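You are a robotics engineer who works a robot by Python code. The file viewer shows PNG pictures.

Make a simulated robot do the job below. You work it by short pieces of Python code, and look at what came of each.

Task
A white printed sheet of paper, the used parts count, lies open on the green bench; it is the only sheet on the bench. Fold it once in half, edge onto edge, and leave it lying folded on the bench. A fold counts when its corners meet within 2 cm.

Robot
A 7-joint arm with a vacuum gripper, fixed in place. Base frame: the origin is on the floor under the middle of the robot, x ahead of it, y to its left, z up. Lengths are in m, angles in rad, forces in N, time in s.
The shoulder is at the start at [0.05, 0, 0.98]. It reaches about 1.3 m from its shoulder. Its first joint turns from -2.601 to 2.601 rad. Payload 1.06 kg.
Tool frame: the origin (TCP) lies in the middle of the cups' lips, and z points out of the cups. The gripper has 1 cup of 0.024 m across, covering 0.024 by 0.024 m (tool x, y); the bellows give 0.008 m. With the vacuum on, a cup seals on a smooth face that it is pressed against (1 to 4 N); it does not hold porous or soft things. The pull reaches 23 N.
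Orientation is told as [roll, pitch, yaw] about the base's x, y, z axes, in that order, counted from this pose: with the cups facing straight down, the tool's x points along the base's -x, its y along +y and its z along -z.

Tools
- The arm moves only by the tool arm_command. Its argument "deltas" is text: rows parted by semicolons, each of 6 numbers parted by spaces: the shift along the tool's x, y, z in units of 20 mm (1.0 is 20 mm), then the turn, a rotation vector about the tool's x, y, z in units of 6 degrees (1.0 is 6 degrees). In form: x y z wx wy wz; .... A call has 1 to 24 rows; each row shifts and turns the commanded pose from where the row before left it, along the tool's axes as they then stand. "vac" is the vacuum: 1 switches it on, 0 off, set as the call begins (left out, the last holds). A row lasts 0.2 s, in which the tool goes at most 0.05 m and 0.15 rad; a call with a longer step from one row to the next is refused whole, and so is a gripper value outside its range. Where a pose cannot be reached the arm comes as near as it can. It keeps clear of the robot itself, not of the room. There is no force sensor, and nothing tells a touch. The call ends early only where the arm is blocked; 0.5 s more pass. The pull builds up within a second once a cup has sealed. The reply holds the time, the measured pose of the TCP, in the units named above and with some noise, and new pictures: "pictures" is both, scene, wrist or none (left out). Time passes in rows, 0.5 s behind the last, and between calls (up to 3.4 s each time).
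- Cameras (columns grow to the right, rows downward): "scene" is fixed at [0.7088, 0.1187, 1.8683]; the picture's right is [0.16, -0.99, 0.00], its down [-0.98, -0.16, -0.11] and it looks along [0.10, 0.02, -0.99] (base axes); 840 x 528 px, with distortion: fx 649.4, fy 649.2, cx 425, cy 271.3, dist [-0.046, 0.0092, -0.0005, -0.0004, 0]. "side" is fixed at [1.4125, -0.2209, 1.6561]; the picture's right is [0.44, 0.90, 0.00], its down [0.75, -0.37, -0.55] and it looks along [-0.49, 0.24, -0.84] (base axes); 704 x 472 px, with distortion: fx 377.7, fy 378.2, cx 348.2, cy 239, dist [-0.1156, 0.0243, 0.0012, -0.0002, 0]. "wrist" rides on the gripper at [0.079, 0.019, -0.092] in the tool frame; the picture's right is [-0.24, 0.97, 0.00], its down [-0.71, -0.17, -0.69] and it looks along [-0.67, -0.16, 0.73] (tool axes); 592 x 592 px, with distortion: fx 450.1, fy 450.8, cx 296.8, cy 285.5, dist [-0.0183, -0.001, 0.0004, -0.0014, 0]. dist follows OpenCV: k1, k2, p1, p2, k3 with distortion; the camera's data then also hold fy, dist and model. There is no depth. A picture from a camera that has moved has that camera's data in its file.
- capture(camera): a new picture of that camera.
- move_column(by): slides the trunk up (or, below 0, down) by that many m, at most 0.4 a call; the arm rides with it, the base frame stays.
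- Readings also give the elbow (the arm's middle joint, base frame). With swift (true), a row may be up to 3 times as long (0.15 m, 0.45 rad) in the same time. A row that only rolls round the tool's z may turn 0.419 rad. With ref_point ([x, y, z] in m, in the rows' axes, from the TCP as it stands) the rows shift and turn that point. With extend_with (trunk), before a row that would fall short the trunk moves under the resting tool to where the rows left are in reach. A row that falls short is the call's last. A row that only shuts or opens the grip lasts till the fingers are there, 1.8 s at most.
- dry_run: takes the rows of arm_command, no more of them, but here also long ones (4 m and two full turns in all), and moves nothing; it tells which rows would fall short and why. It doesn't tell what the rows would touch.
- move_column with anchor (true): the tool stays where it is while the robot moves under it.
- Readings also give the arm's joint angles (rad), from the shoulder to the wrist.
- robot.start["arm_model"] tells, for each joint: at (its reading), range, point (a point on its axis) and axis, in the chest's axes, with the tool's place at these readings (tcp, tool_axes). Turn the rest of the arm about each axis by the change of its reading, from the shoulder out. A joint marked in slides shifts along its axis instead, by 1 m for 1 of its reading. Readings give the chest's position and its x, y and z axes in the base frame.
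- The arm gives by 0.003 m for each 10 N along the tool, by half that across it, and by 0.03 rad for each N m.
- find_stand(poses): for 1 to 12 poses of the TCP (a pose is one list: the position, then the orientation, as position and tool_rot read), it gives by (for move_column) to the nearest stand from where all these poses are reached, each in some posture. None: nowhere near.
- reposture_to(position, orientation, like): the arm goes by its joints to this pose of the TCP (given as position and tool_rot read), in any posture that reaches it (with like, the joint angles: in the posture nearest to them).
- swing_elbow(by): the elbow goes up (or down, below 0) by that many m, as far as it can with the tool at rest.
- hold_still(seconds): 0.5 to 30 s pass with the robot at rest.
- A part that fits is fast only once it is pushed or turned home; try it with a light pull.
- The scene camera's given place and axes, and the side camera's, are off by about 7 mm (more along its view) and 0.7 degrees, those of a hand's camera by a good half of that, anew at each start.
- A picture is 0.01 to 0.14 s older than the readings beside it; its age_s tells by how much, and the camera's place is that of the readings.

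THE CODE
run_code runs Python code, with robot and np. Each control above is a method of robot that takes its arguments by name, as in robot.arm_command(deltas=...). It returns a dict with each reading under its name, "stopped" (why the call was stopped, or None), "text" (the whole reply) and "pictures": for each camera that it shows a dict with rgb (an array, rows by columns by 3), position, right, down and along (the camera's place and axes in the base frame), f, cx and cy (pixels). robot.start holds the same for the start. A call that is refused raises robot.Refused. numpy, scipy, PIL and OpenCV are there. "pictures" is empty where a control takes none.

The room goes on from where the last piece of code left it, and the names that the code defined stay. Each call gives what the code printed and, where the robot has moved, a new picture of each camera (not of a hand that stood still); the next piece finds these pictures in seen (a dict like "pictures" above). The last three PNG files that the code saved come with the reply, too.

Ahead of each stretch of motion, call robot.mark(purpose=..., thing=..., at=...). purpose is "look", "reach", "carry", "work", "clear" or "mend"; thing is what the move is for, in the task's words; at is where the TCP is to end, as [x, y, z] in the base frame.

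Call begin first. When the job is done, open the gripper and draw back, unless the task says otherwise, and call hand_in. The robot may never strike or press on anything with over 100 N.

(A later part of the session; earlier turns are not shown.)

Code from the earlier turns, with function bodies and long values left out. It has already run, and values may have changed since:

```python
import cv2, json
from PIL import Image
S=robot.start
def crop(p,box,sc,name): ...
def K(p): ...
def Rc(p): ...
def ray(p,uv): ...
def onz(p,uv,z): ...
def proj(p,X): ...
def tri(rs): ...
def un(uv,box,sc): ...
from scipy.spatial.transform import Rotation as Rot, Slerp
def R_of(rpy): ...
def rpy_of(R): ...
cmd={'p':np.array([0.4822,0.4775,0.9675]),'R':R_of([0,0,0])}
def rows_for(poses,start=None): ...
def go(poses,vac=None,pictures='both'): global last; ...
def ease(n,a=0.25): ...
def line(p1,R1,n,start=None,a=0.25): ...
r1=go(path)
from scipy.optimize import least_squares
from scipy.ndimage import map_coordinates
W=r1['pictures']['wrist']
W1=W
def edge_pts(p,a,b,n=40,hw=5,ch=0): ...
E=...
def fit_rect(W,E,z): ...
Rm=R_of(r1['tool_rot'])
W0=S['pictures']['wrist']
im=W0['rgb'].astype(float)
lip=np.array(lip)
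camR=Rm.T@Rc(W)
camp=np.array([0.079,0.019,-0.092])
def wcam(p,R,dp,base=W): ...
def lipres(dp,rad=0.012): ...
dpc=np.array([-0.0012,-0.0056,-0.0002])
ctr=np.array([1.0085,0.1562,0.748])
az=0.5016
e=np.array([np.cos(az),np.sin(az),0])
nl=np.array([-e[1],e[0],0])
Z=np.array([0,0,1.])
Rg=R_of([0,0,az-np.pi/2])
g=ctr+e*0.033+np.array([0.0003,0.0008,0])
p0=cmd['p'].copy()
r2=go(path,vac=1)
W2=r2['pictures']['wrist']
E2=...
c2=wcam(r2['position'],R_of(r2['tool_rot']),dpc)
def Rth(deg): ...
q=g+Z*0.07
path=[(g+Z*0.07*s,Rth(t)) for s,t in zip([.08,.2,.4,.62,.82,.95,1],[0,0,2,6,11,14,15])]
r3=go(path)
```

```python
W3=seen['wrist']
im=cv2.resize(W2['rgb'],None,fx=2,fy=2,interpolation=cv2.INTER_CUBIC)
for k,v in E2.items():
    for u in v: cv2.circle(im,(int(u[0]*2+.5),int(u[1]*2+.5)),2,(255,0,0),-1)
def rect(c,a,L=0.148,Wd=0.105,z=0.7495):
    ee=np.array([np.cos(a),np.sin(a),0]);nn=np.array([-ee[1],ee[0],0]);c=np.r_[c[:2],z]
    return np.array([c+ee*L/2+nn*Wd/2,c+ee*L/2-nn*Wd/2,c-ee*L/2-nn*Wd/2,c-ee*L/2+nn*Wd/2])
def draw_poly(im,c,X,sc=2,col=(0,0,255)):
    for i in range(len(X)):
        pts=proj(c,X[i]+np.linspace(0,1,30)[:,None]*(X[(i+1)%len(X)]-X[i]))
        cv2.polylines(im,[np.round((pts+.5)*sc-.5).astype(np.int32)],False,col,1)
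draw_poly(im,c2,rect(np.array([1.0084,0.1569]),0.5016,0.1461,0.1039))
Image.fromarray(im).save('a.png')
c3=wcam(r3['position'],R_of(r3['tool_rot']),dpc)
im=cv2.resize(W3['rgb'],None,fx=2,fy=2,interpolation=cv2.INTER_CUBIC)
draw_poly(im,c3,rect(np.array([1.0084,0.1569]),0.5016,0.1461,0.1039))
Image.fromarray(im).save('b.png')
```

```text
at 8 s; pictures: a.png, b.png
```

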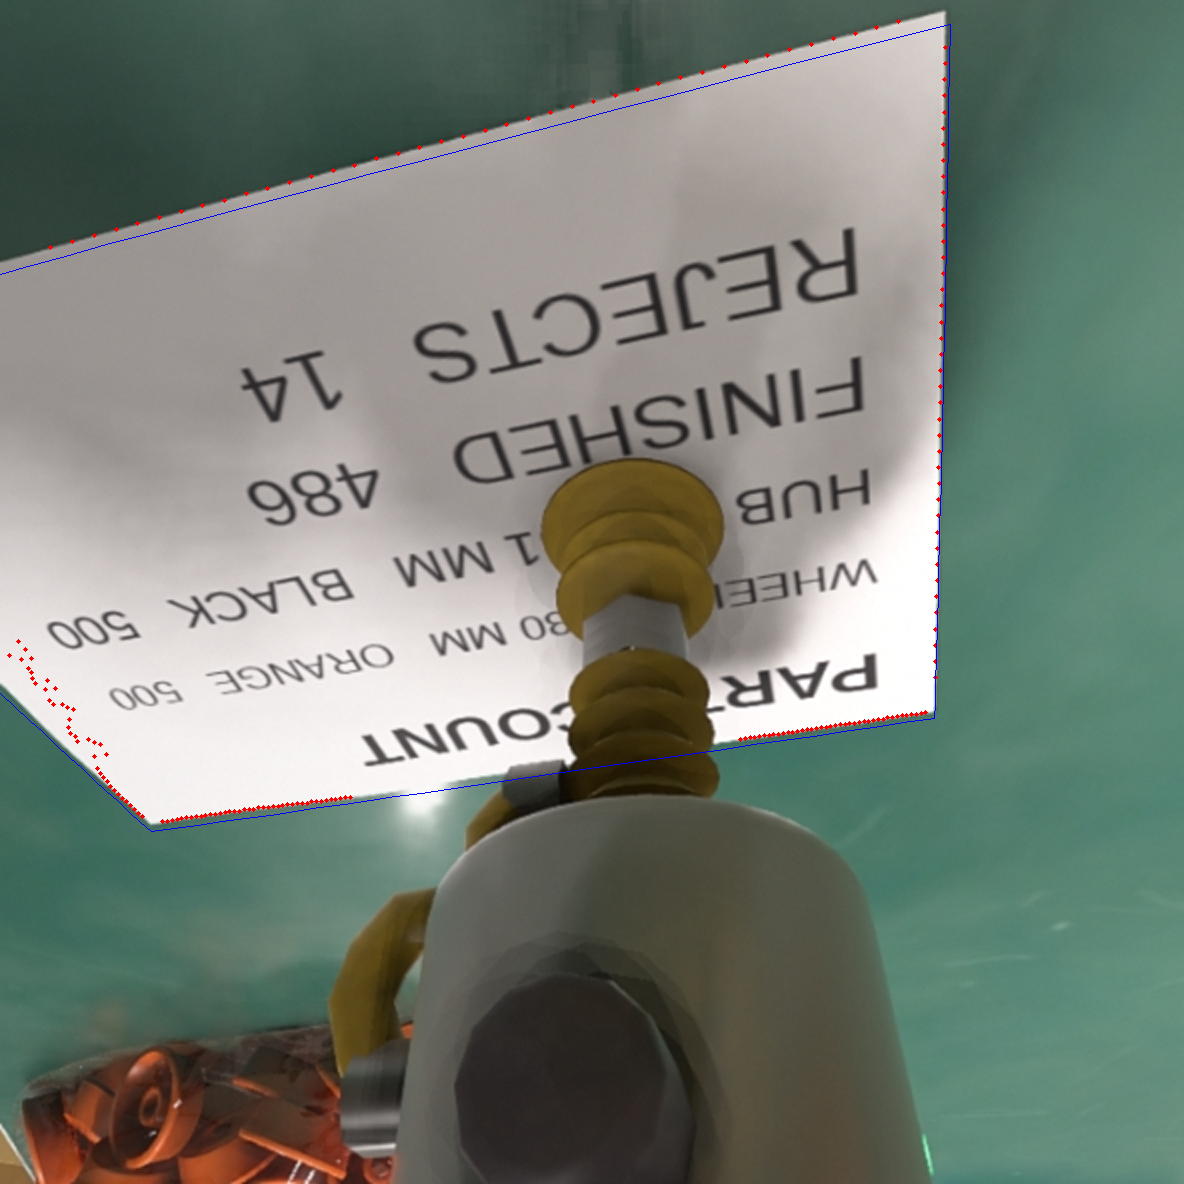

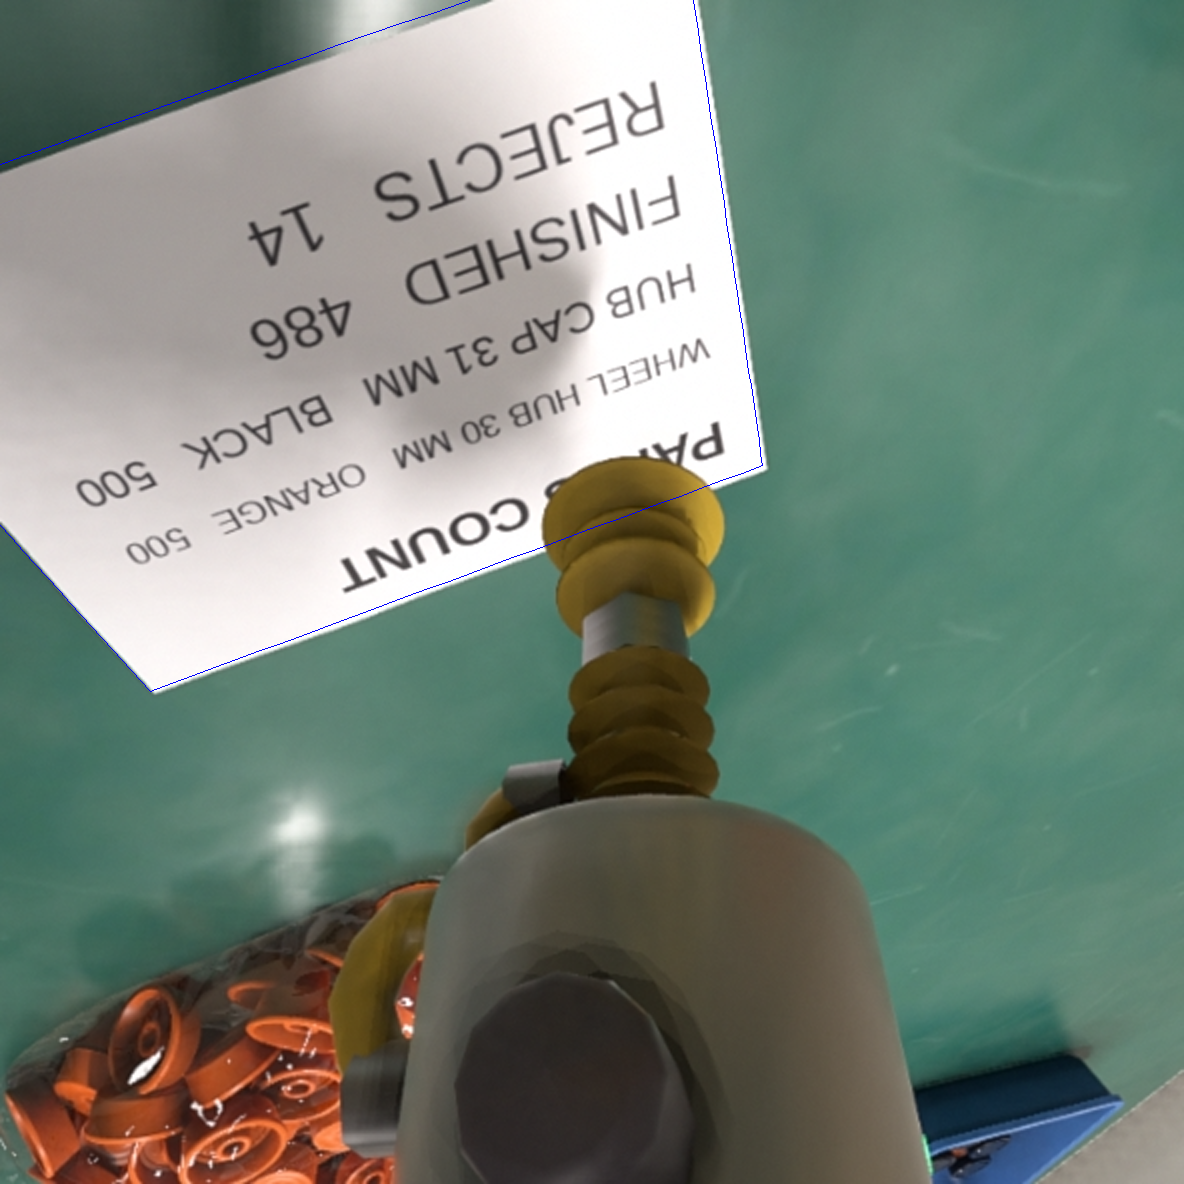

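```python
E2['B']=edge_pts(W2,(2,346),(76,412))
E3={'B':edge_pts(W3,(2,264),(78,346)),'R1':edge_pts(W3,(78,346),(170,312)),'R2':edge_pts(W3,(362,242),(383,234)),'A':edge_pts(W3,(383,234),(349,2)),'L':edge_pts(W3,(2,86),(245,2))}
for nm,r,Ek in(('1',r1,E),('2',r2,E2),('3',r3,E3)):
    c=wcam(r['position'],R_of(r['tool_rot']),dpc)
    for z in (0.748,0.75): print(nm,z,fit_rect(c,Ek,z))
    w=r['pictures']['wrist'];print('  cam in tool',R_of(r['tool_rot']).T@(w['position']-r['position']),w['age_s'])
ims=[w['rgb'][215:592,160:480] for w in (W1,W2,W3)]
Image.fromarray(np.hstack(ims)).resize((1920,754),Image.BICUBIC).save('a.png')
for nm,box in(('cup',(262,300,290,345)),('upper',(335,385,295,345)),('body',(405,470,250,400)),('knob',(485,570,225,350))):
    a=[cv2.cvtColor(w['rgb'],cv2.COLOR_RGB2GRAY)[box[0]:box[1],box[2]:box[3]].astype(np.float32) for w in (W1,W2,W3)]
    print(nm,[np.round(cv2.phaseCorrelate(a[0],b)[0],2) for b in a[1:]])
```

```text
1 0.748 (array([1.0085, 0.1558, 0.5016, 0.1479, 0.1052]), np.float64(0.00011368273166989919))
1 0.75 (array([1.0085, 0.157 , 0.5016, 0.1461, 0.1039]), np.float64(0.00011230578908830409))
  cam in tool [ 0.0793  0.017  -0.0925] 0.043
2 0.748 (array([1.008 , 0.1572, 0.4981, 0.1469, 0.1048]), np.float64(0.0001867693504011611))
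2 0.75 (array([1.0081, 0.1591, 0.4981, 0.1437, 0.1026]), np.float64(0.0001827791216009999))
  cam in tool [ 0.0789  0.0188 -0.093 ] 0.03
3 0.748 (array([1.0097, 0.1554, 0.4984, 0.148 , 0.1053]), np.float64(0.0001185888125711391))
3 0.75 (array([1.0095, 0.1564, 0.4984, 0.1462, 0.1039]), np.float64(0.00011709912491626002))
  cam in tool [ 0.0799  0.0188 -0.0921] 0.024
cup [array([0.26, 0.41]), array([ 0.17, -0.14])]
upper [array([-0.08,  1.01]), array([-0.35, -0.42])]
body [array([-0.37,  0.5 ]), array([-0.22,  0.13])]
knob [array([ 0.53, -0.03]), array([0.68, 0.16])]
at 8 s; pictures: a.png
```

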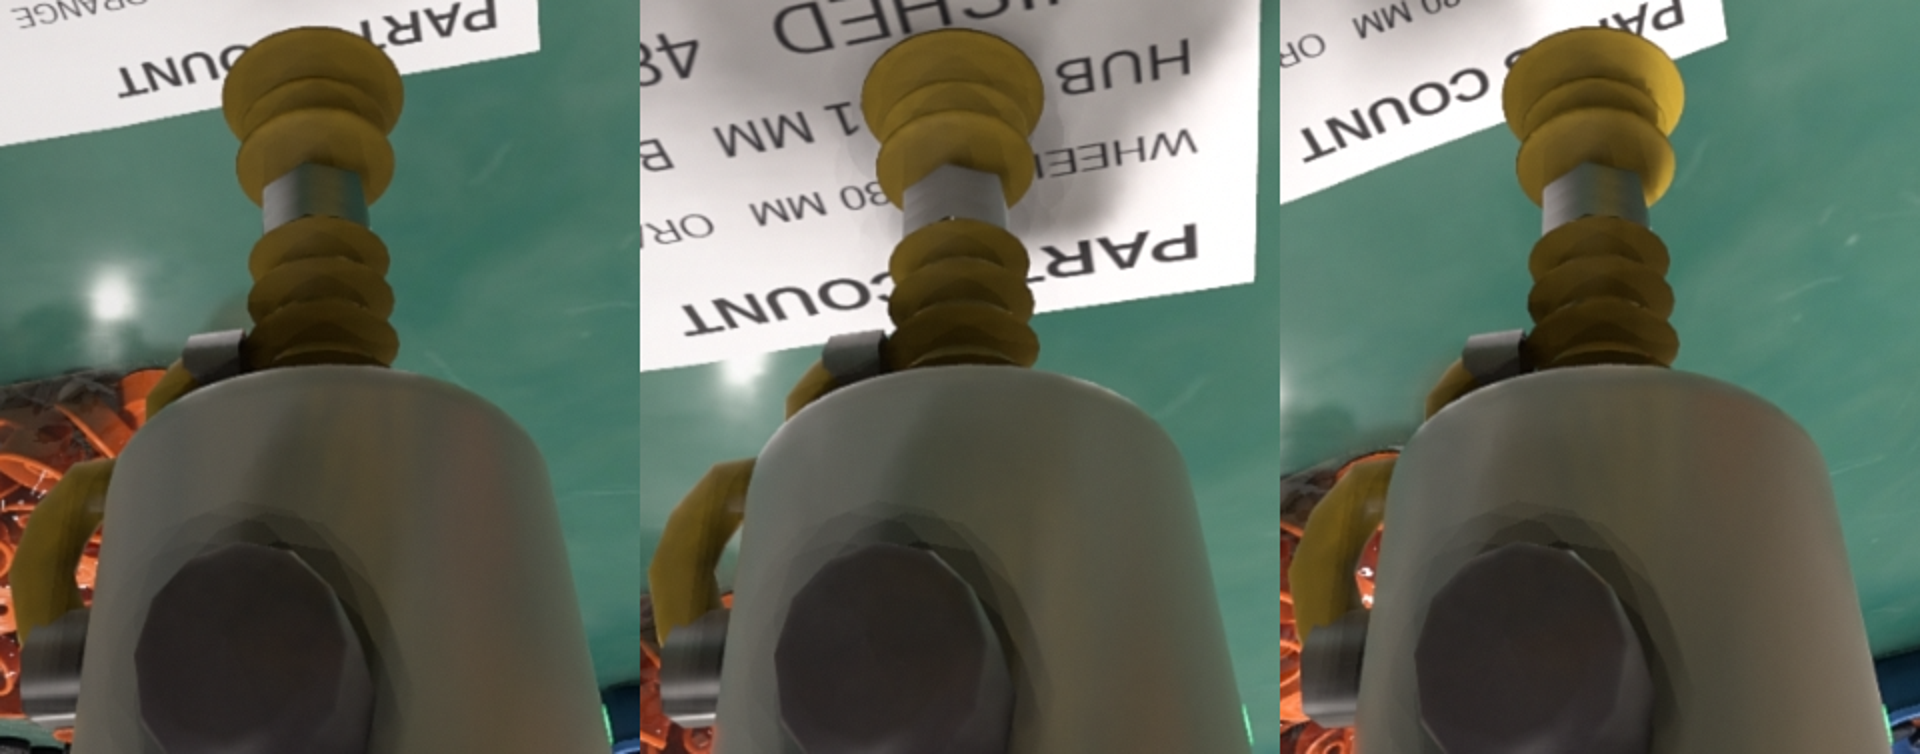

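```python
ctr=np.array([1.0088,0.1560,0.749]); az=0.4995
e=np.array([np.cos(az),np.sin(az),0]); nl=np.array([-e[1],e[0],0])
Rg=R_of([0,0,az-np.pi/2])
g=ctr+e*0.055+nl*0.013+np.array([0.0004,0.001,0]); g[2]=0.7465
robot.mark(purpose="mend",thing="sheet of paper",at=[float(v) for v in g])
p0=cmd['p'].copy()
path=[(np.r_[(p0+(g-p0)*sx)[:2],p0[2]+(g[2]-p0[2])*sz],Rth(15*(1-sx))) for sx,sz in zip([.2,.55,.85,1,1,1,1,1],[.1,.32,.56,.76,.88,.945,.98,1])]
r4=go(path,vac=0)
def cupcrop(rs,name='a.png'):
    ims=[r['pictures']['wrist']['rgb'][205:420,245:385] for r in rs]
    a=np.hstack(ims);Image.fromarray(a).resize((a.shape[1]*4,a.shape[0]*4),Image.BICUBIC).save(name)
cupcrop([r1,r2,r4])
```

```text
clock: 9.7
position: [1.051, 0.1942, 0.7476]
tool_rot: [0.001, 0.0, -1.073]
joint angles: [-0.19, 1.532, 0.274, 0.267, 0.002, -1.531, 1.262]
elbow: [0.9556, 0.1732, 0.9474]
joints allow a turn about the tool's z of: [1.745, -4.189]
trunk travel left (down, up): [-0.475, 0.235]
chest position: [-0.0007, 0.0004, 0.9797]
chest axes: [[1.0, 0.0, 0.0002], [0.0, 1.0, 0.0], [-0.0002, 0.0, 1.0]]
cmd [1.0513 0.1948 0.7465] [ 0.      0.     -1.0713] err [-0.0003 -0.0006  0.0011] stopped None
at 10 s; pictures: scene, wrist, side, a.png
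```

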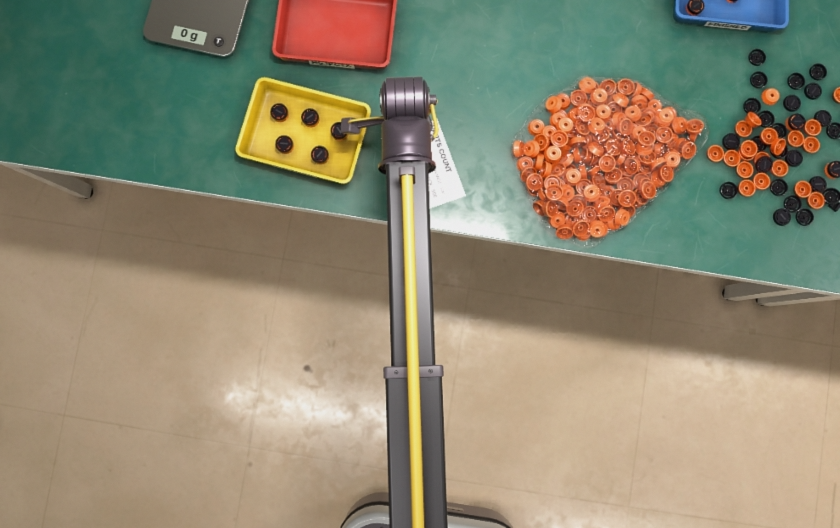

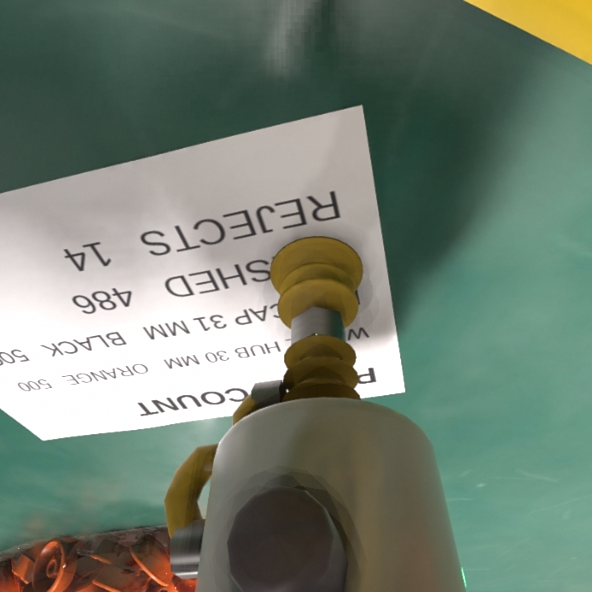

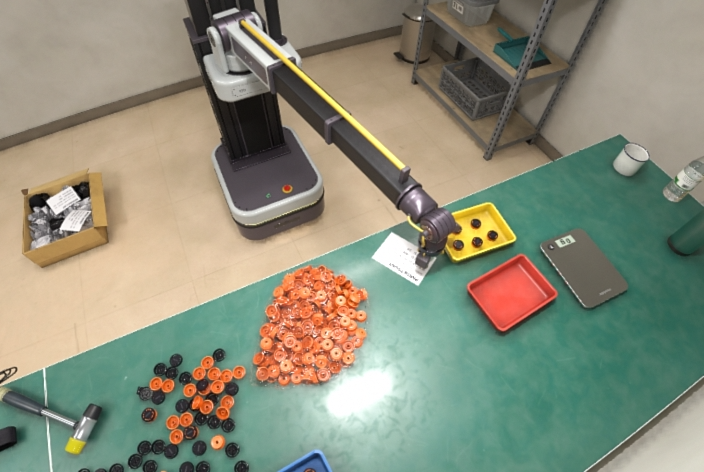

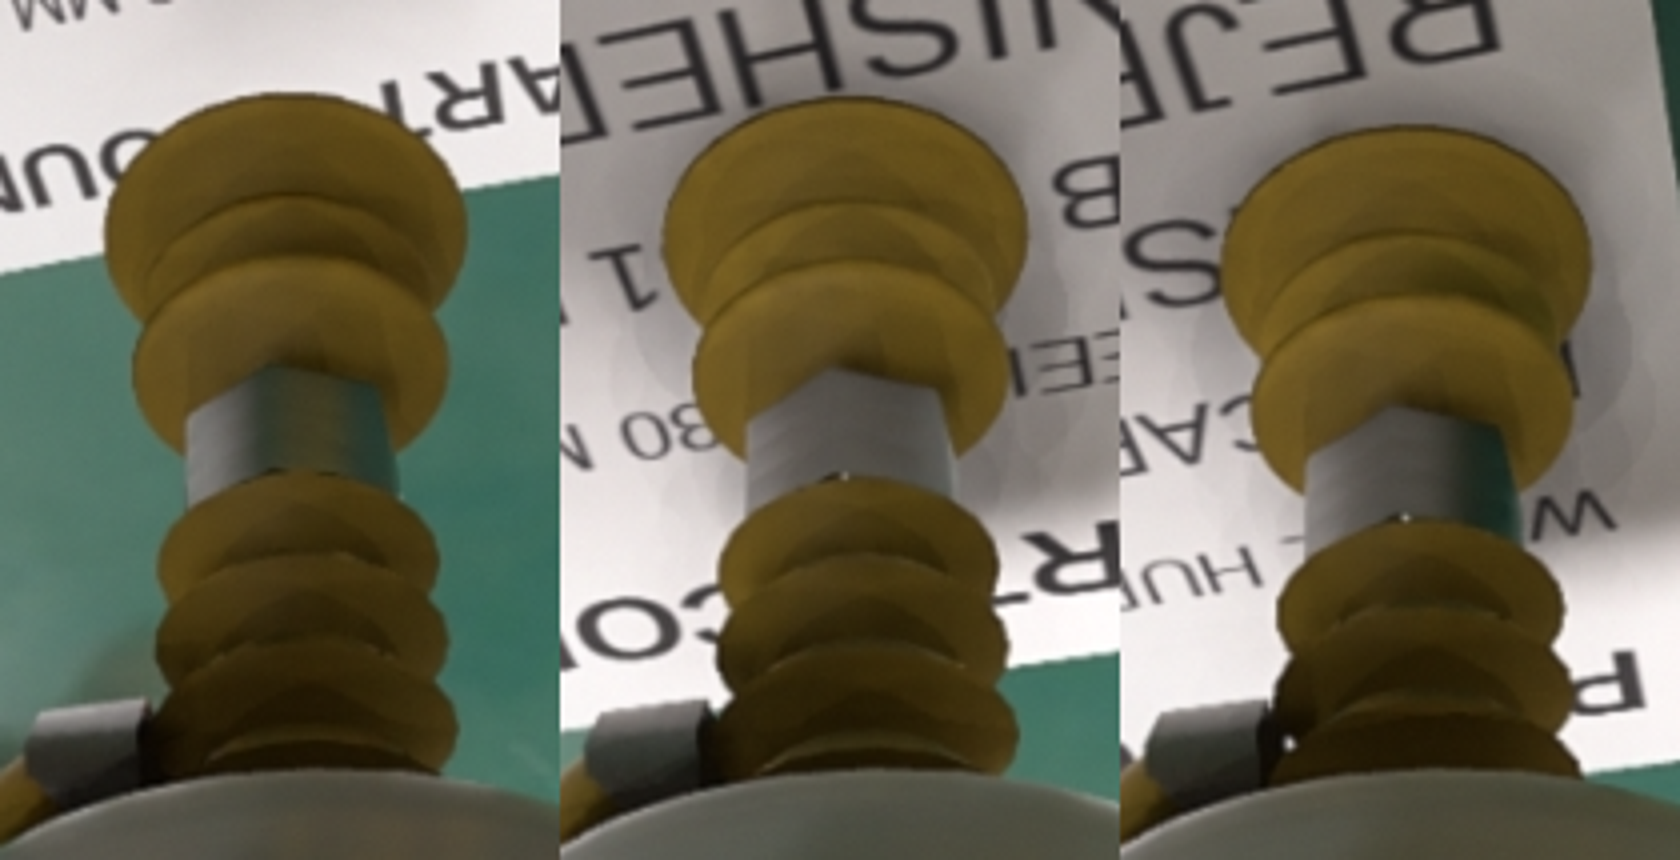

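```python
robot.mark(purpose="work",thing="sheet of paper",at=[float(v) for v in g+Z*0.0055])
r5=go([(g,Rg)]*6+[(g+Z*0.002,Rg),(g+Z*0.004,Rg),(g+Z*0.0055,Rg)],vac=1)
cupcrop([r1,r4,r5])
```

```text
clock: 12.0
position: [1.0501, 0.1957, 0.7466]
tool_rot: [-0.001, 0.001, -1.073]
joint angles: [-0.19, 1.534, 0.274, 0.267, 0.002, -1.532, 1.262]
elbow: [0.9505, 0.174, 0.9444]
joints allow a turn about the tool's z of: [1.745, -4.189]
trunk travel left (down, up): [-0.475, 0.235]
chest position: [-0.0002, 0.0005, 0.9795]
chest axes: [[1.0, 0.0, -0.0005], [0.0, 1.0, -0.0001], [0.0005, 0.0001, 1.0]]
cmd [1.0513 0.1948 0.752 ] [ 0.      0.     -1.0713] err [-0.0012  0.0009 -0.0054] stopped None
at 12 s; pictures: scene, wrist, side, a.png
```

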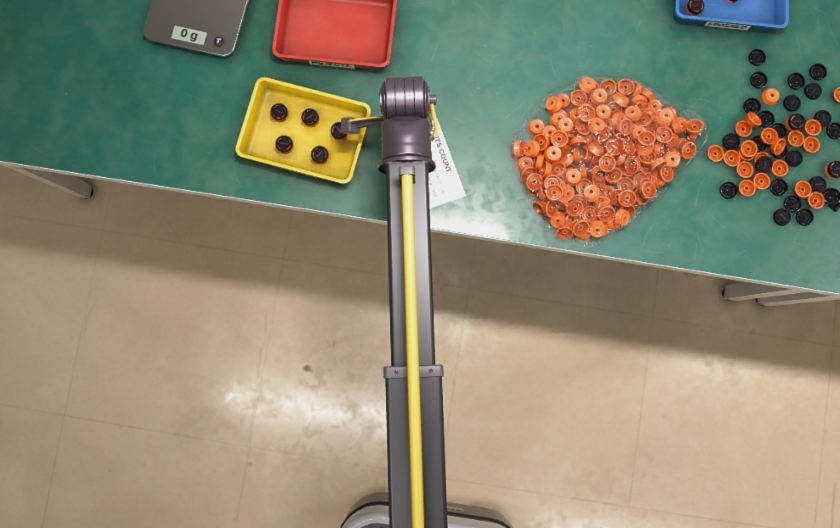

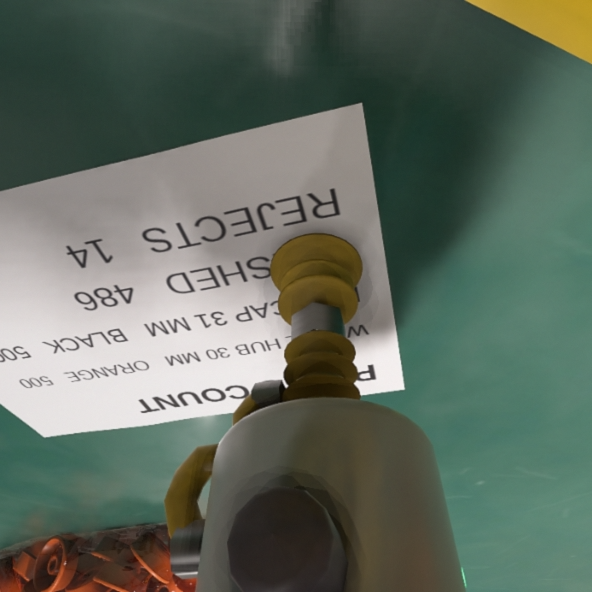

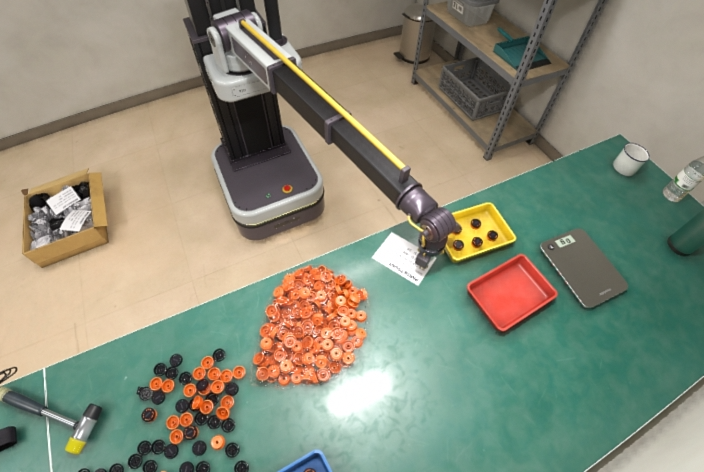

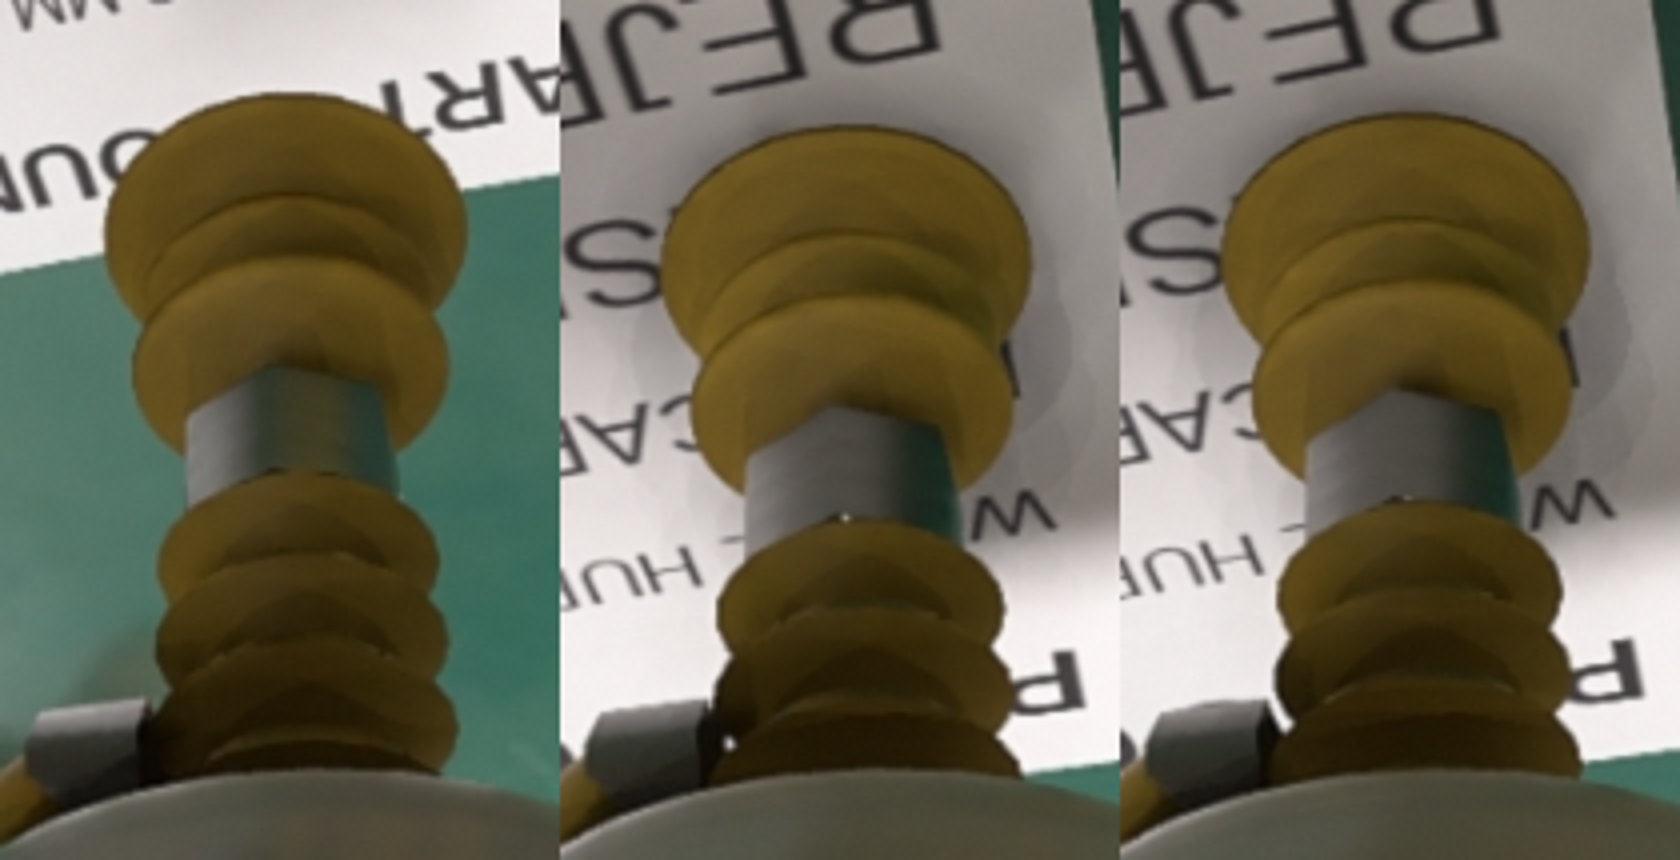

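```python
def sheet_pose_to_cup(c,a,d=0.055,l=0.013):
    ee=np.array([np.cos(a),np.sin(a),0]);nn=np.array([-ee[1],ee[0],0])
    q=np.r_[c[:2],0]+ee*d+nn*l+np.array([0.0004,0.001,0]); q[2]=0.7465
    return q,R_of([0,0,a-np.pi/2])
tc=np.array([0.944,0.150,0.749]); ta=0.0
pe,Re=sheet_pose_to_cup(tc,ta); print(pe)
robot.mark(purpose="work",thing="sheet of paper",at=[float(v) for v in pe])
path=[(g+Z*0.002,Rg),(g,Rg),(g,Rg),(g,Rg)]+[sheet_pose_to_cup(ctr+(tc-ctr)*s,az+(ta-az)*s) for s in 0.4*ease(5,0.35)]
r6=go(path,vac=0)
c=wcam(r6['position'],R_of(r6['tool_rot']),dpc)
im=cv2.resize(r6['pictures']['wrist']['rgb'],None,fx=2,fy=2,interpolation=cv2.INTER_CUBIC)
draw_poly(im,c,rect(ctr+(tc-ctr)*.4,az*.6,z=0.748)); draw_poly(im,c,rect(ctr,az,z=0.748),col=(255,0,0))
Image.fromarray(im).save('a.png')
```

```text
[0.9994 0.164  0.7465]
clock: 14.2
position: [1.0312, 0.1817, 0.748]
tool_rot: [0.002, 0.0, -1.274]
joint angles: [-0.183, 1.531, 0.262, 0.257, 0.0, -1.529, 1.457]
elbow: [0.9327, 0.1652, 0.9446]
joints allow a turn about the tool's z of: [1.396, -4.363]
trunk travel left (down, up): [-0.475, 0.235]
chest position: [-0.0007, 0.0004, 0.9796]
chest axes: [[1.0, 0.0, 0.0002], [0.0, 1.0, 0.0], [-0.0002, 0.0, 1.0]]
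cmd [1.032  0.1833 0.7465] [ 0.      0.     -1.2711] err [-0.0008 -0.0016  0.0015] stopped None
at 14 s; pictures: scene, wrist, side, a.png
```

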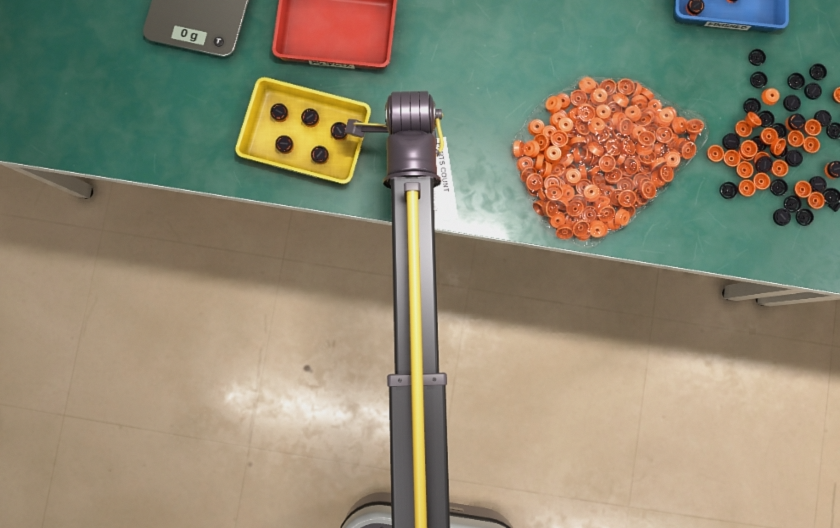

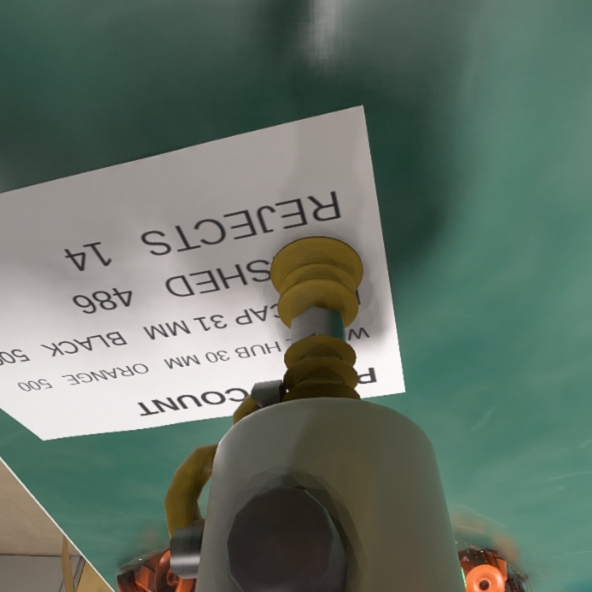

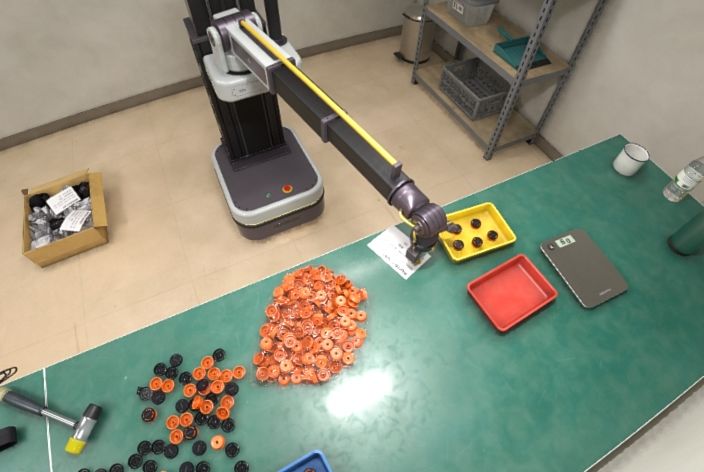

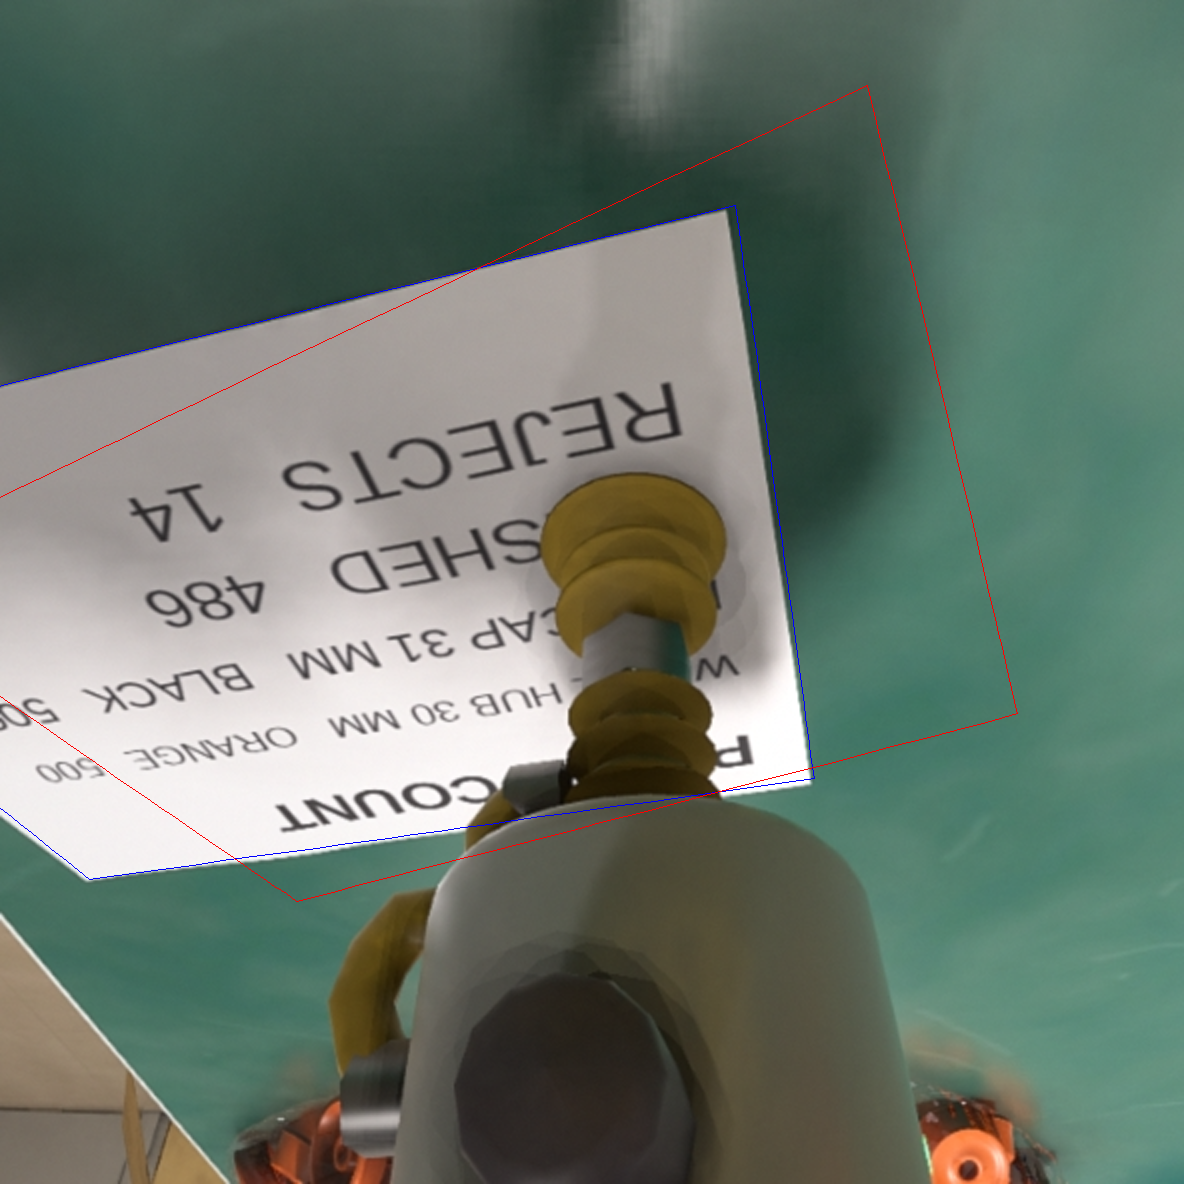

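```python
c0=ctr+(tc-ctr)*.4; a0=az*.6
tc=np.array([0.934,0.150,0.749])
pe,Re=sheet_pose_to_cup(tc,ta)
robot.mark(purpose="work",thing="sheet of paper",at=[float(v) for v in pe])
path=[sheet_pose_to_cup(c0+(tc-c0)*s,a0+(ta-a0)*s) for s in ease(8,0.3)]
r7=go(path)
c=wcam(r7['position'],R_of(r7['tool_rot']),dpc)
im=cv2.resize(r7['pictures']['wrist']['rgb'],None,fx=2,fy=2,interpolation=cv2.INTER_CUBIC)
draw_poly(im,c,rect(tc,0,z=0.748))
Image.fromarray(im).save('a.png')
sd=robot.capture(camera='side')['pictures']['side']
crop(sd,(340,200,460,300),8,'b.png')
```

```text
clock: 16.3
position: [0.9876, 0.1628, 0.7472]
tool_rot: [0.001, -0.001, -1.573]
joint angles: [-0.173, 1.529, 0.239, 0.232, 0.0, -1.527, 1.745]
elbow: [0.8848, 0.1457, 0.9446]
joints allow a turn about the tool's z of: [1.222, -4.712]
trunk travel left (down, up): [-0.475, 0.235]
chest position: [-0.0007, 0.0004, 0.9796]
chest axes: [[1.0, 0.0, 0.0002], [0.0, 1.0, 0.0], [-0.0002, 0.0, 1.0]]
cmd [0.9894 0.164  0.7465] [ 0.      0.     -1.5708] err [-0.0018 -0.0012  0.0007] stopped None
at 16 s; pictures: scene, wrist, side, a.png, b.png
```

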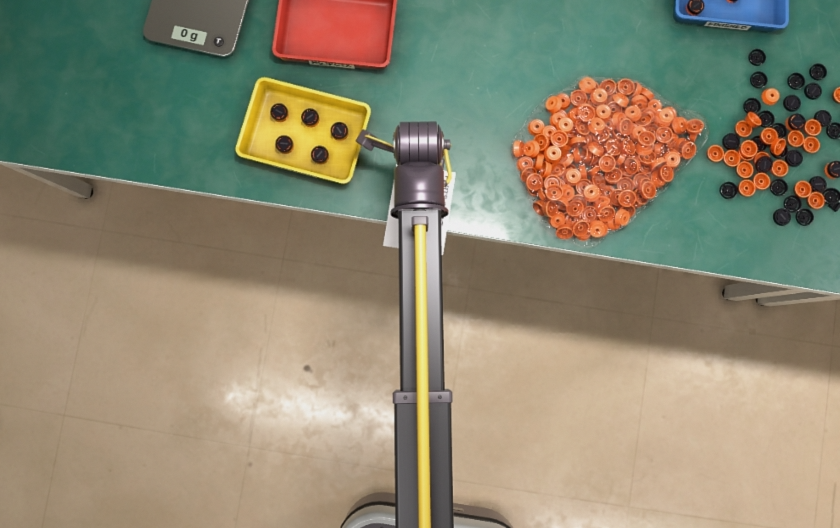

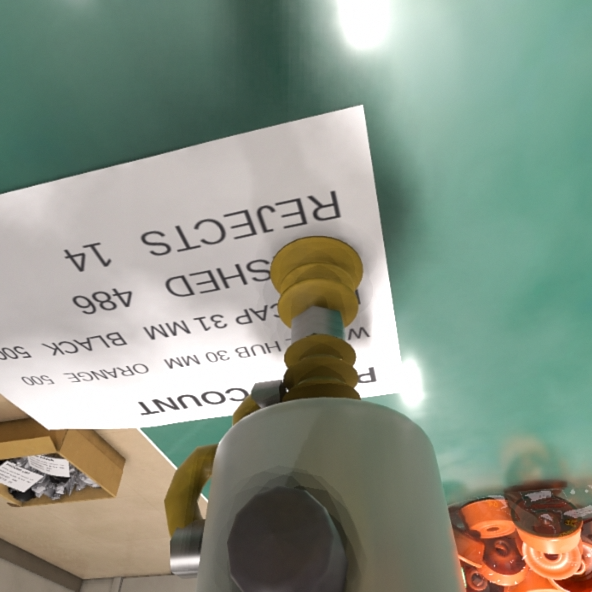

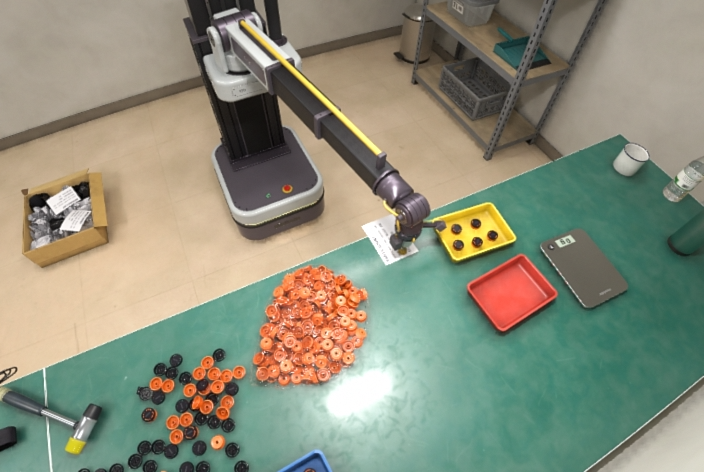

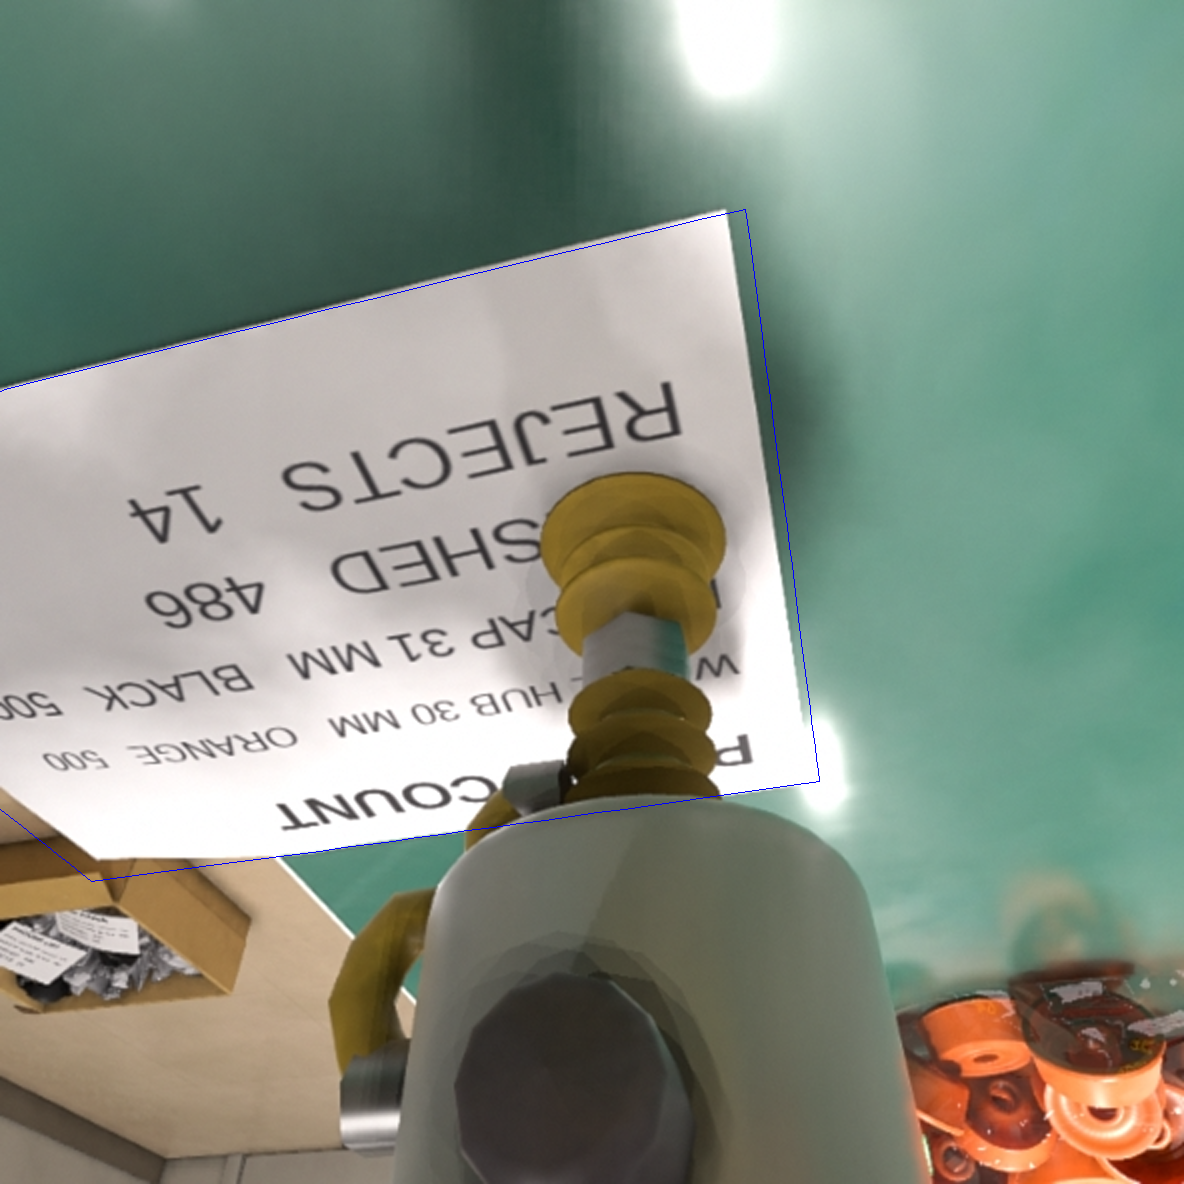

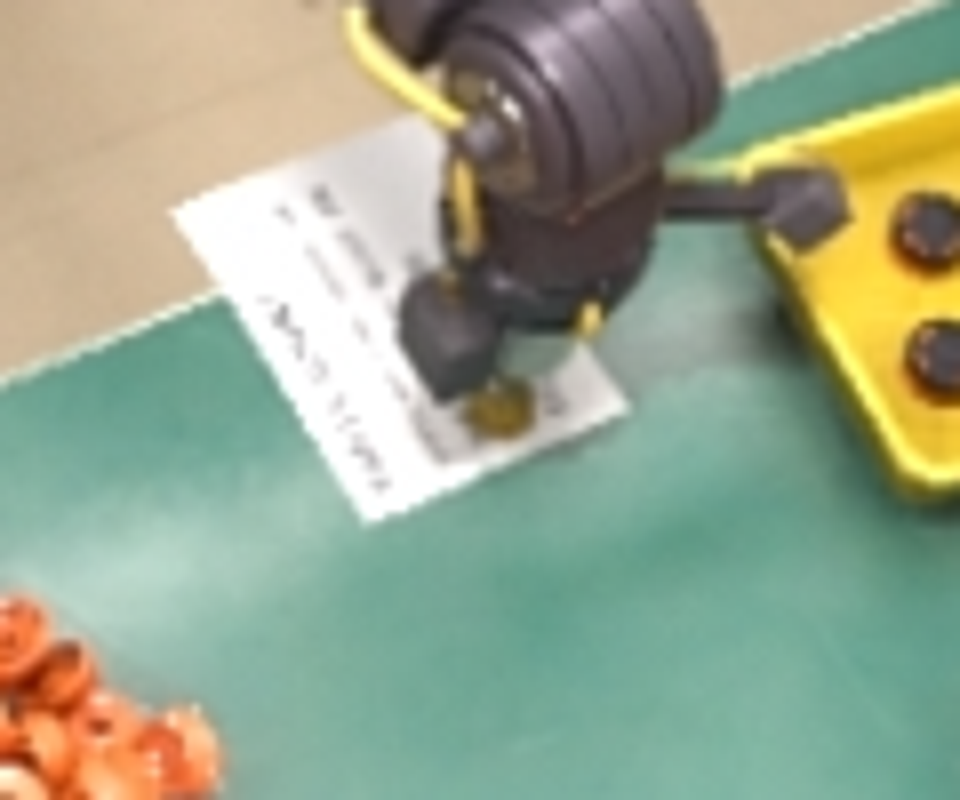

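```python
W7=r7['pictures']['wrist'];W6=r6['pictures']['wrist']
cn=wcam(np.array([0.9886,0.1632,0.7472]),R_of([0,0,-np.pi/2]),dpc)
def ony(p,uv,y):
    o,d=ray(p,uv); return o+d*(y-o[1])/d[1]
def colscan(Wp,xs,y0,y1):
    im=Wp['rgb'][...,2].astype(float);out=[]
    for x in xs:
        v=im[y0:y1,x];g=-np.gradient(v);k=g.argmax();m=slice(max(k-2,0),k+3);yy=np.arange(y0,y1)
        out.append((x,(g[m]*yy[m]).sum()/g[m].sum()))
    return np.array(out)
xs=np.arange(52,225,8)
a6=colscan(W6,xs,415,445);a7=colscan(W7,xs,415,436)
Y6=np.array([onz(cn,u,0.7485) for u in a6]); yR=Y6[:,1].mean(); print(Y6[[0,-1]])
for u6,u7 in zip(a6,a7): print(u7, ony(cn,u7,yR)[[0,2]], ony(cn,u6,yR)[[0,2]])
print('bench edge',[onz(cn,u,0.7485) for u in[(140,430),(175,467),(205,497)]])
print('corners',onz(cn,(363,105),0.7485),onz(cn,(44.5,440),0.7485),ony(cn,(50,429.5),yR))
crop(W7,(0,370,240,470),6,'a.png')
```

```text
[[0.8652 0.0988 0.7485]
 [0.9378 0.0987 0.7485]]
[ 52.     429.1373] [0.8629 0.7438] [0.8649 0.7483]
[ 60.     428.8265] [0.8668 0.7441] [0.8686 0.7482]
[ 68.     428.3857] [0.8707 0.7444] [0.8722 0.7482]
[ 76.     428.4454] [0.8746 0.745 ] [0.8759 0.7482]
[ 84.     428.5399] [0.8785 0.7455] [0.8796 0.7483]
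[ 92.     428.5792] [0.8824 0.746 ] [0.8832 0.7483]
[100.     428.6276] [0.8862 0.7466] [0.8868 0.7484]
[108.     428.6043] [0.8899 0.747 ] [0.8904 0.7485]
[116.     428.3484] [0.8936 0.7474] [0.894  0.7486]
[124.     428.0721] [0.8972 0.7478] [0.8975 0.7488]
[132.     427.7944] [0.9008 0.7481] [0.901  0.7489]
[140.     424.7344] [0.904  0.7472] [0.9045 0.7489]
[148.     426.8502] [0.9078 0.7487] [0.9079 0.749 ]
[156.     425.9432] [0.9113 0.7487] [0.9113 0.7488]
[164.     424.5038] [0.9146 0.7486] [0.9147 0.7488]
[172.     423.1541] [0.918  0.7484] [0.918  0.7486]
[180.     421.9026] [0.9213 0.7484] [0.9213 0.7484]
[188.     420.7143] [0.9246 0.7483] [0.9246 0.7484]
[196.     419.4474] [0.9279 0.7482] [0.9279 0.7484]
[204.     418.5178] [0.9312 0.7483] [0.9312 0.7483]
[212.     417.5741] [0.9344 0.7483] [0.9344 0.7483]
[220.     416.5288] [0.9377 0.7484] [0.9377 0.7484]
bench edge [array([0.9035, 0.0968, 0.7485]), array([0.9035, 0.0634, 0.7485]), array([0.9042, 0.0293, 0.7485])]
corners [1.007  0.2034 0.7485] [0.8615 0.0986 0.7485] [0.8619 0.0985 0.7438]
at 16 s; pictures: a.png
```

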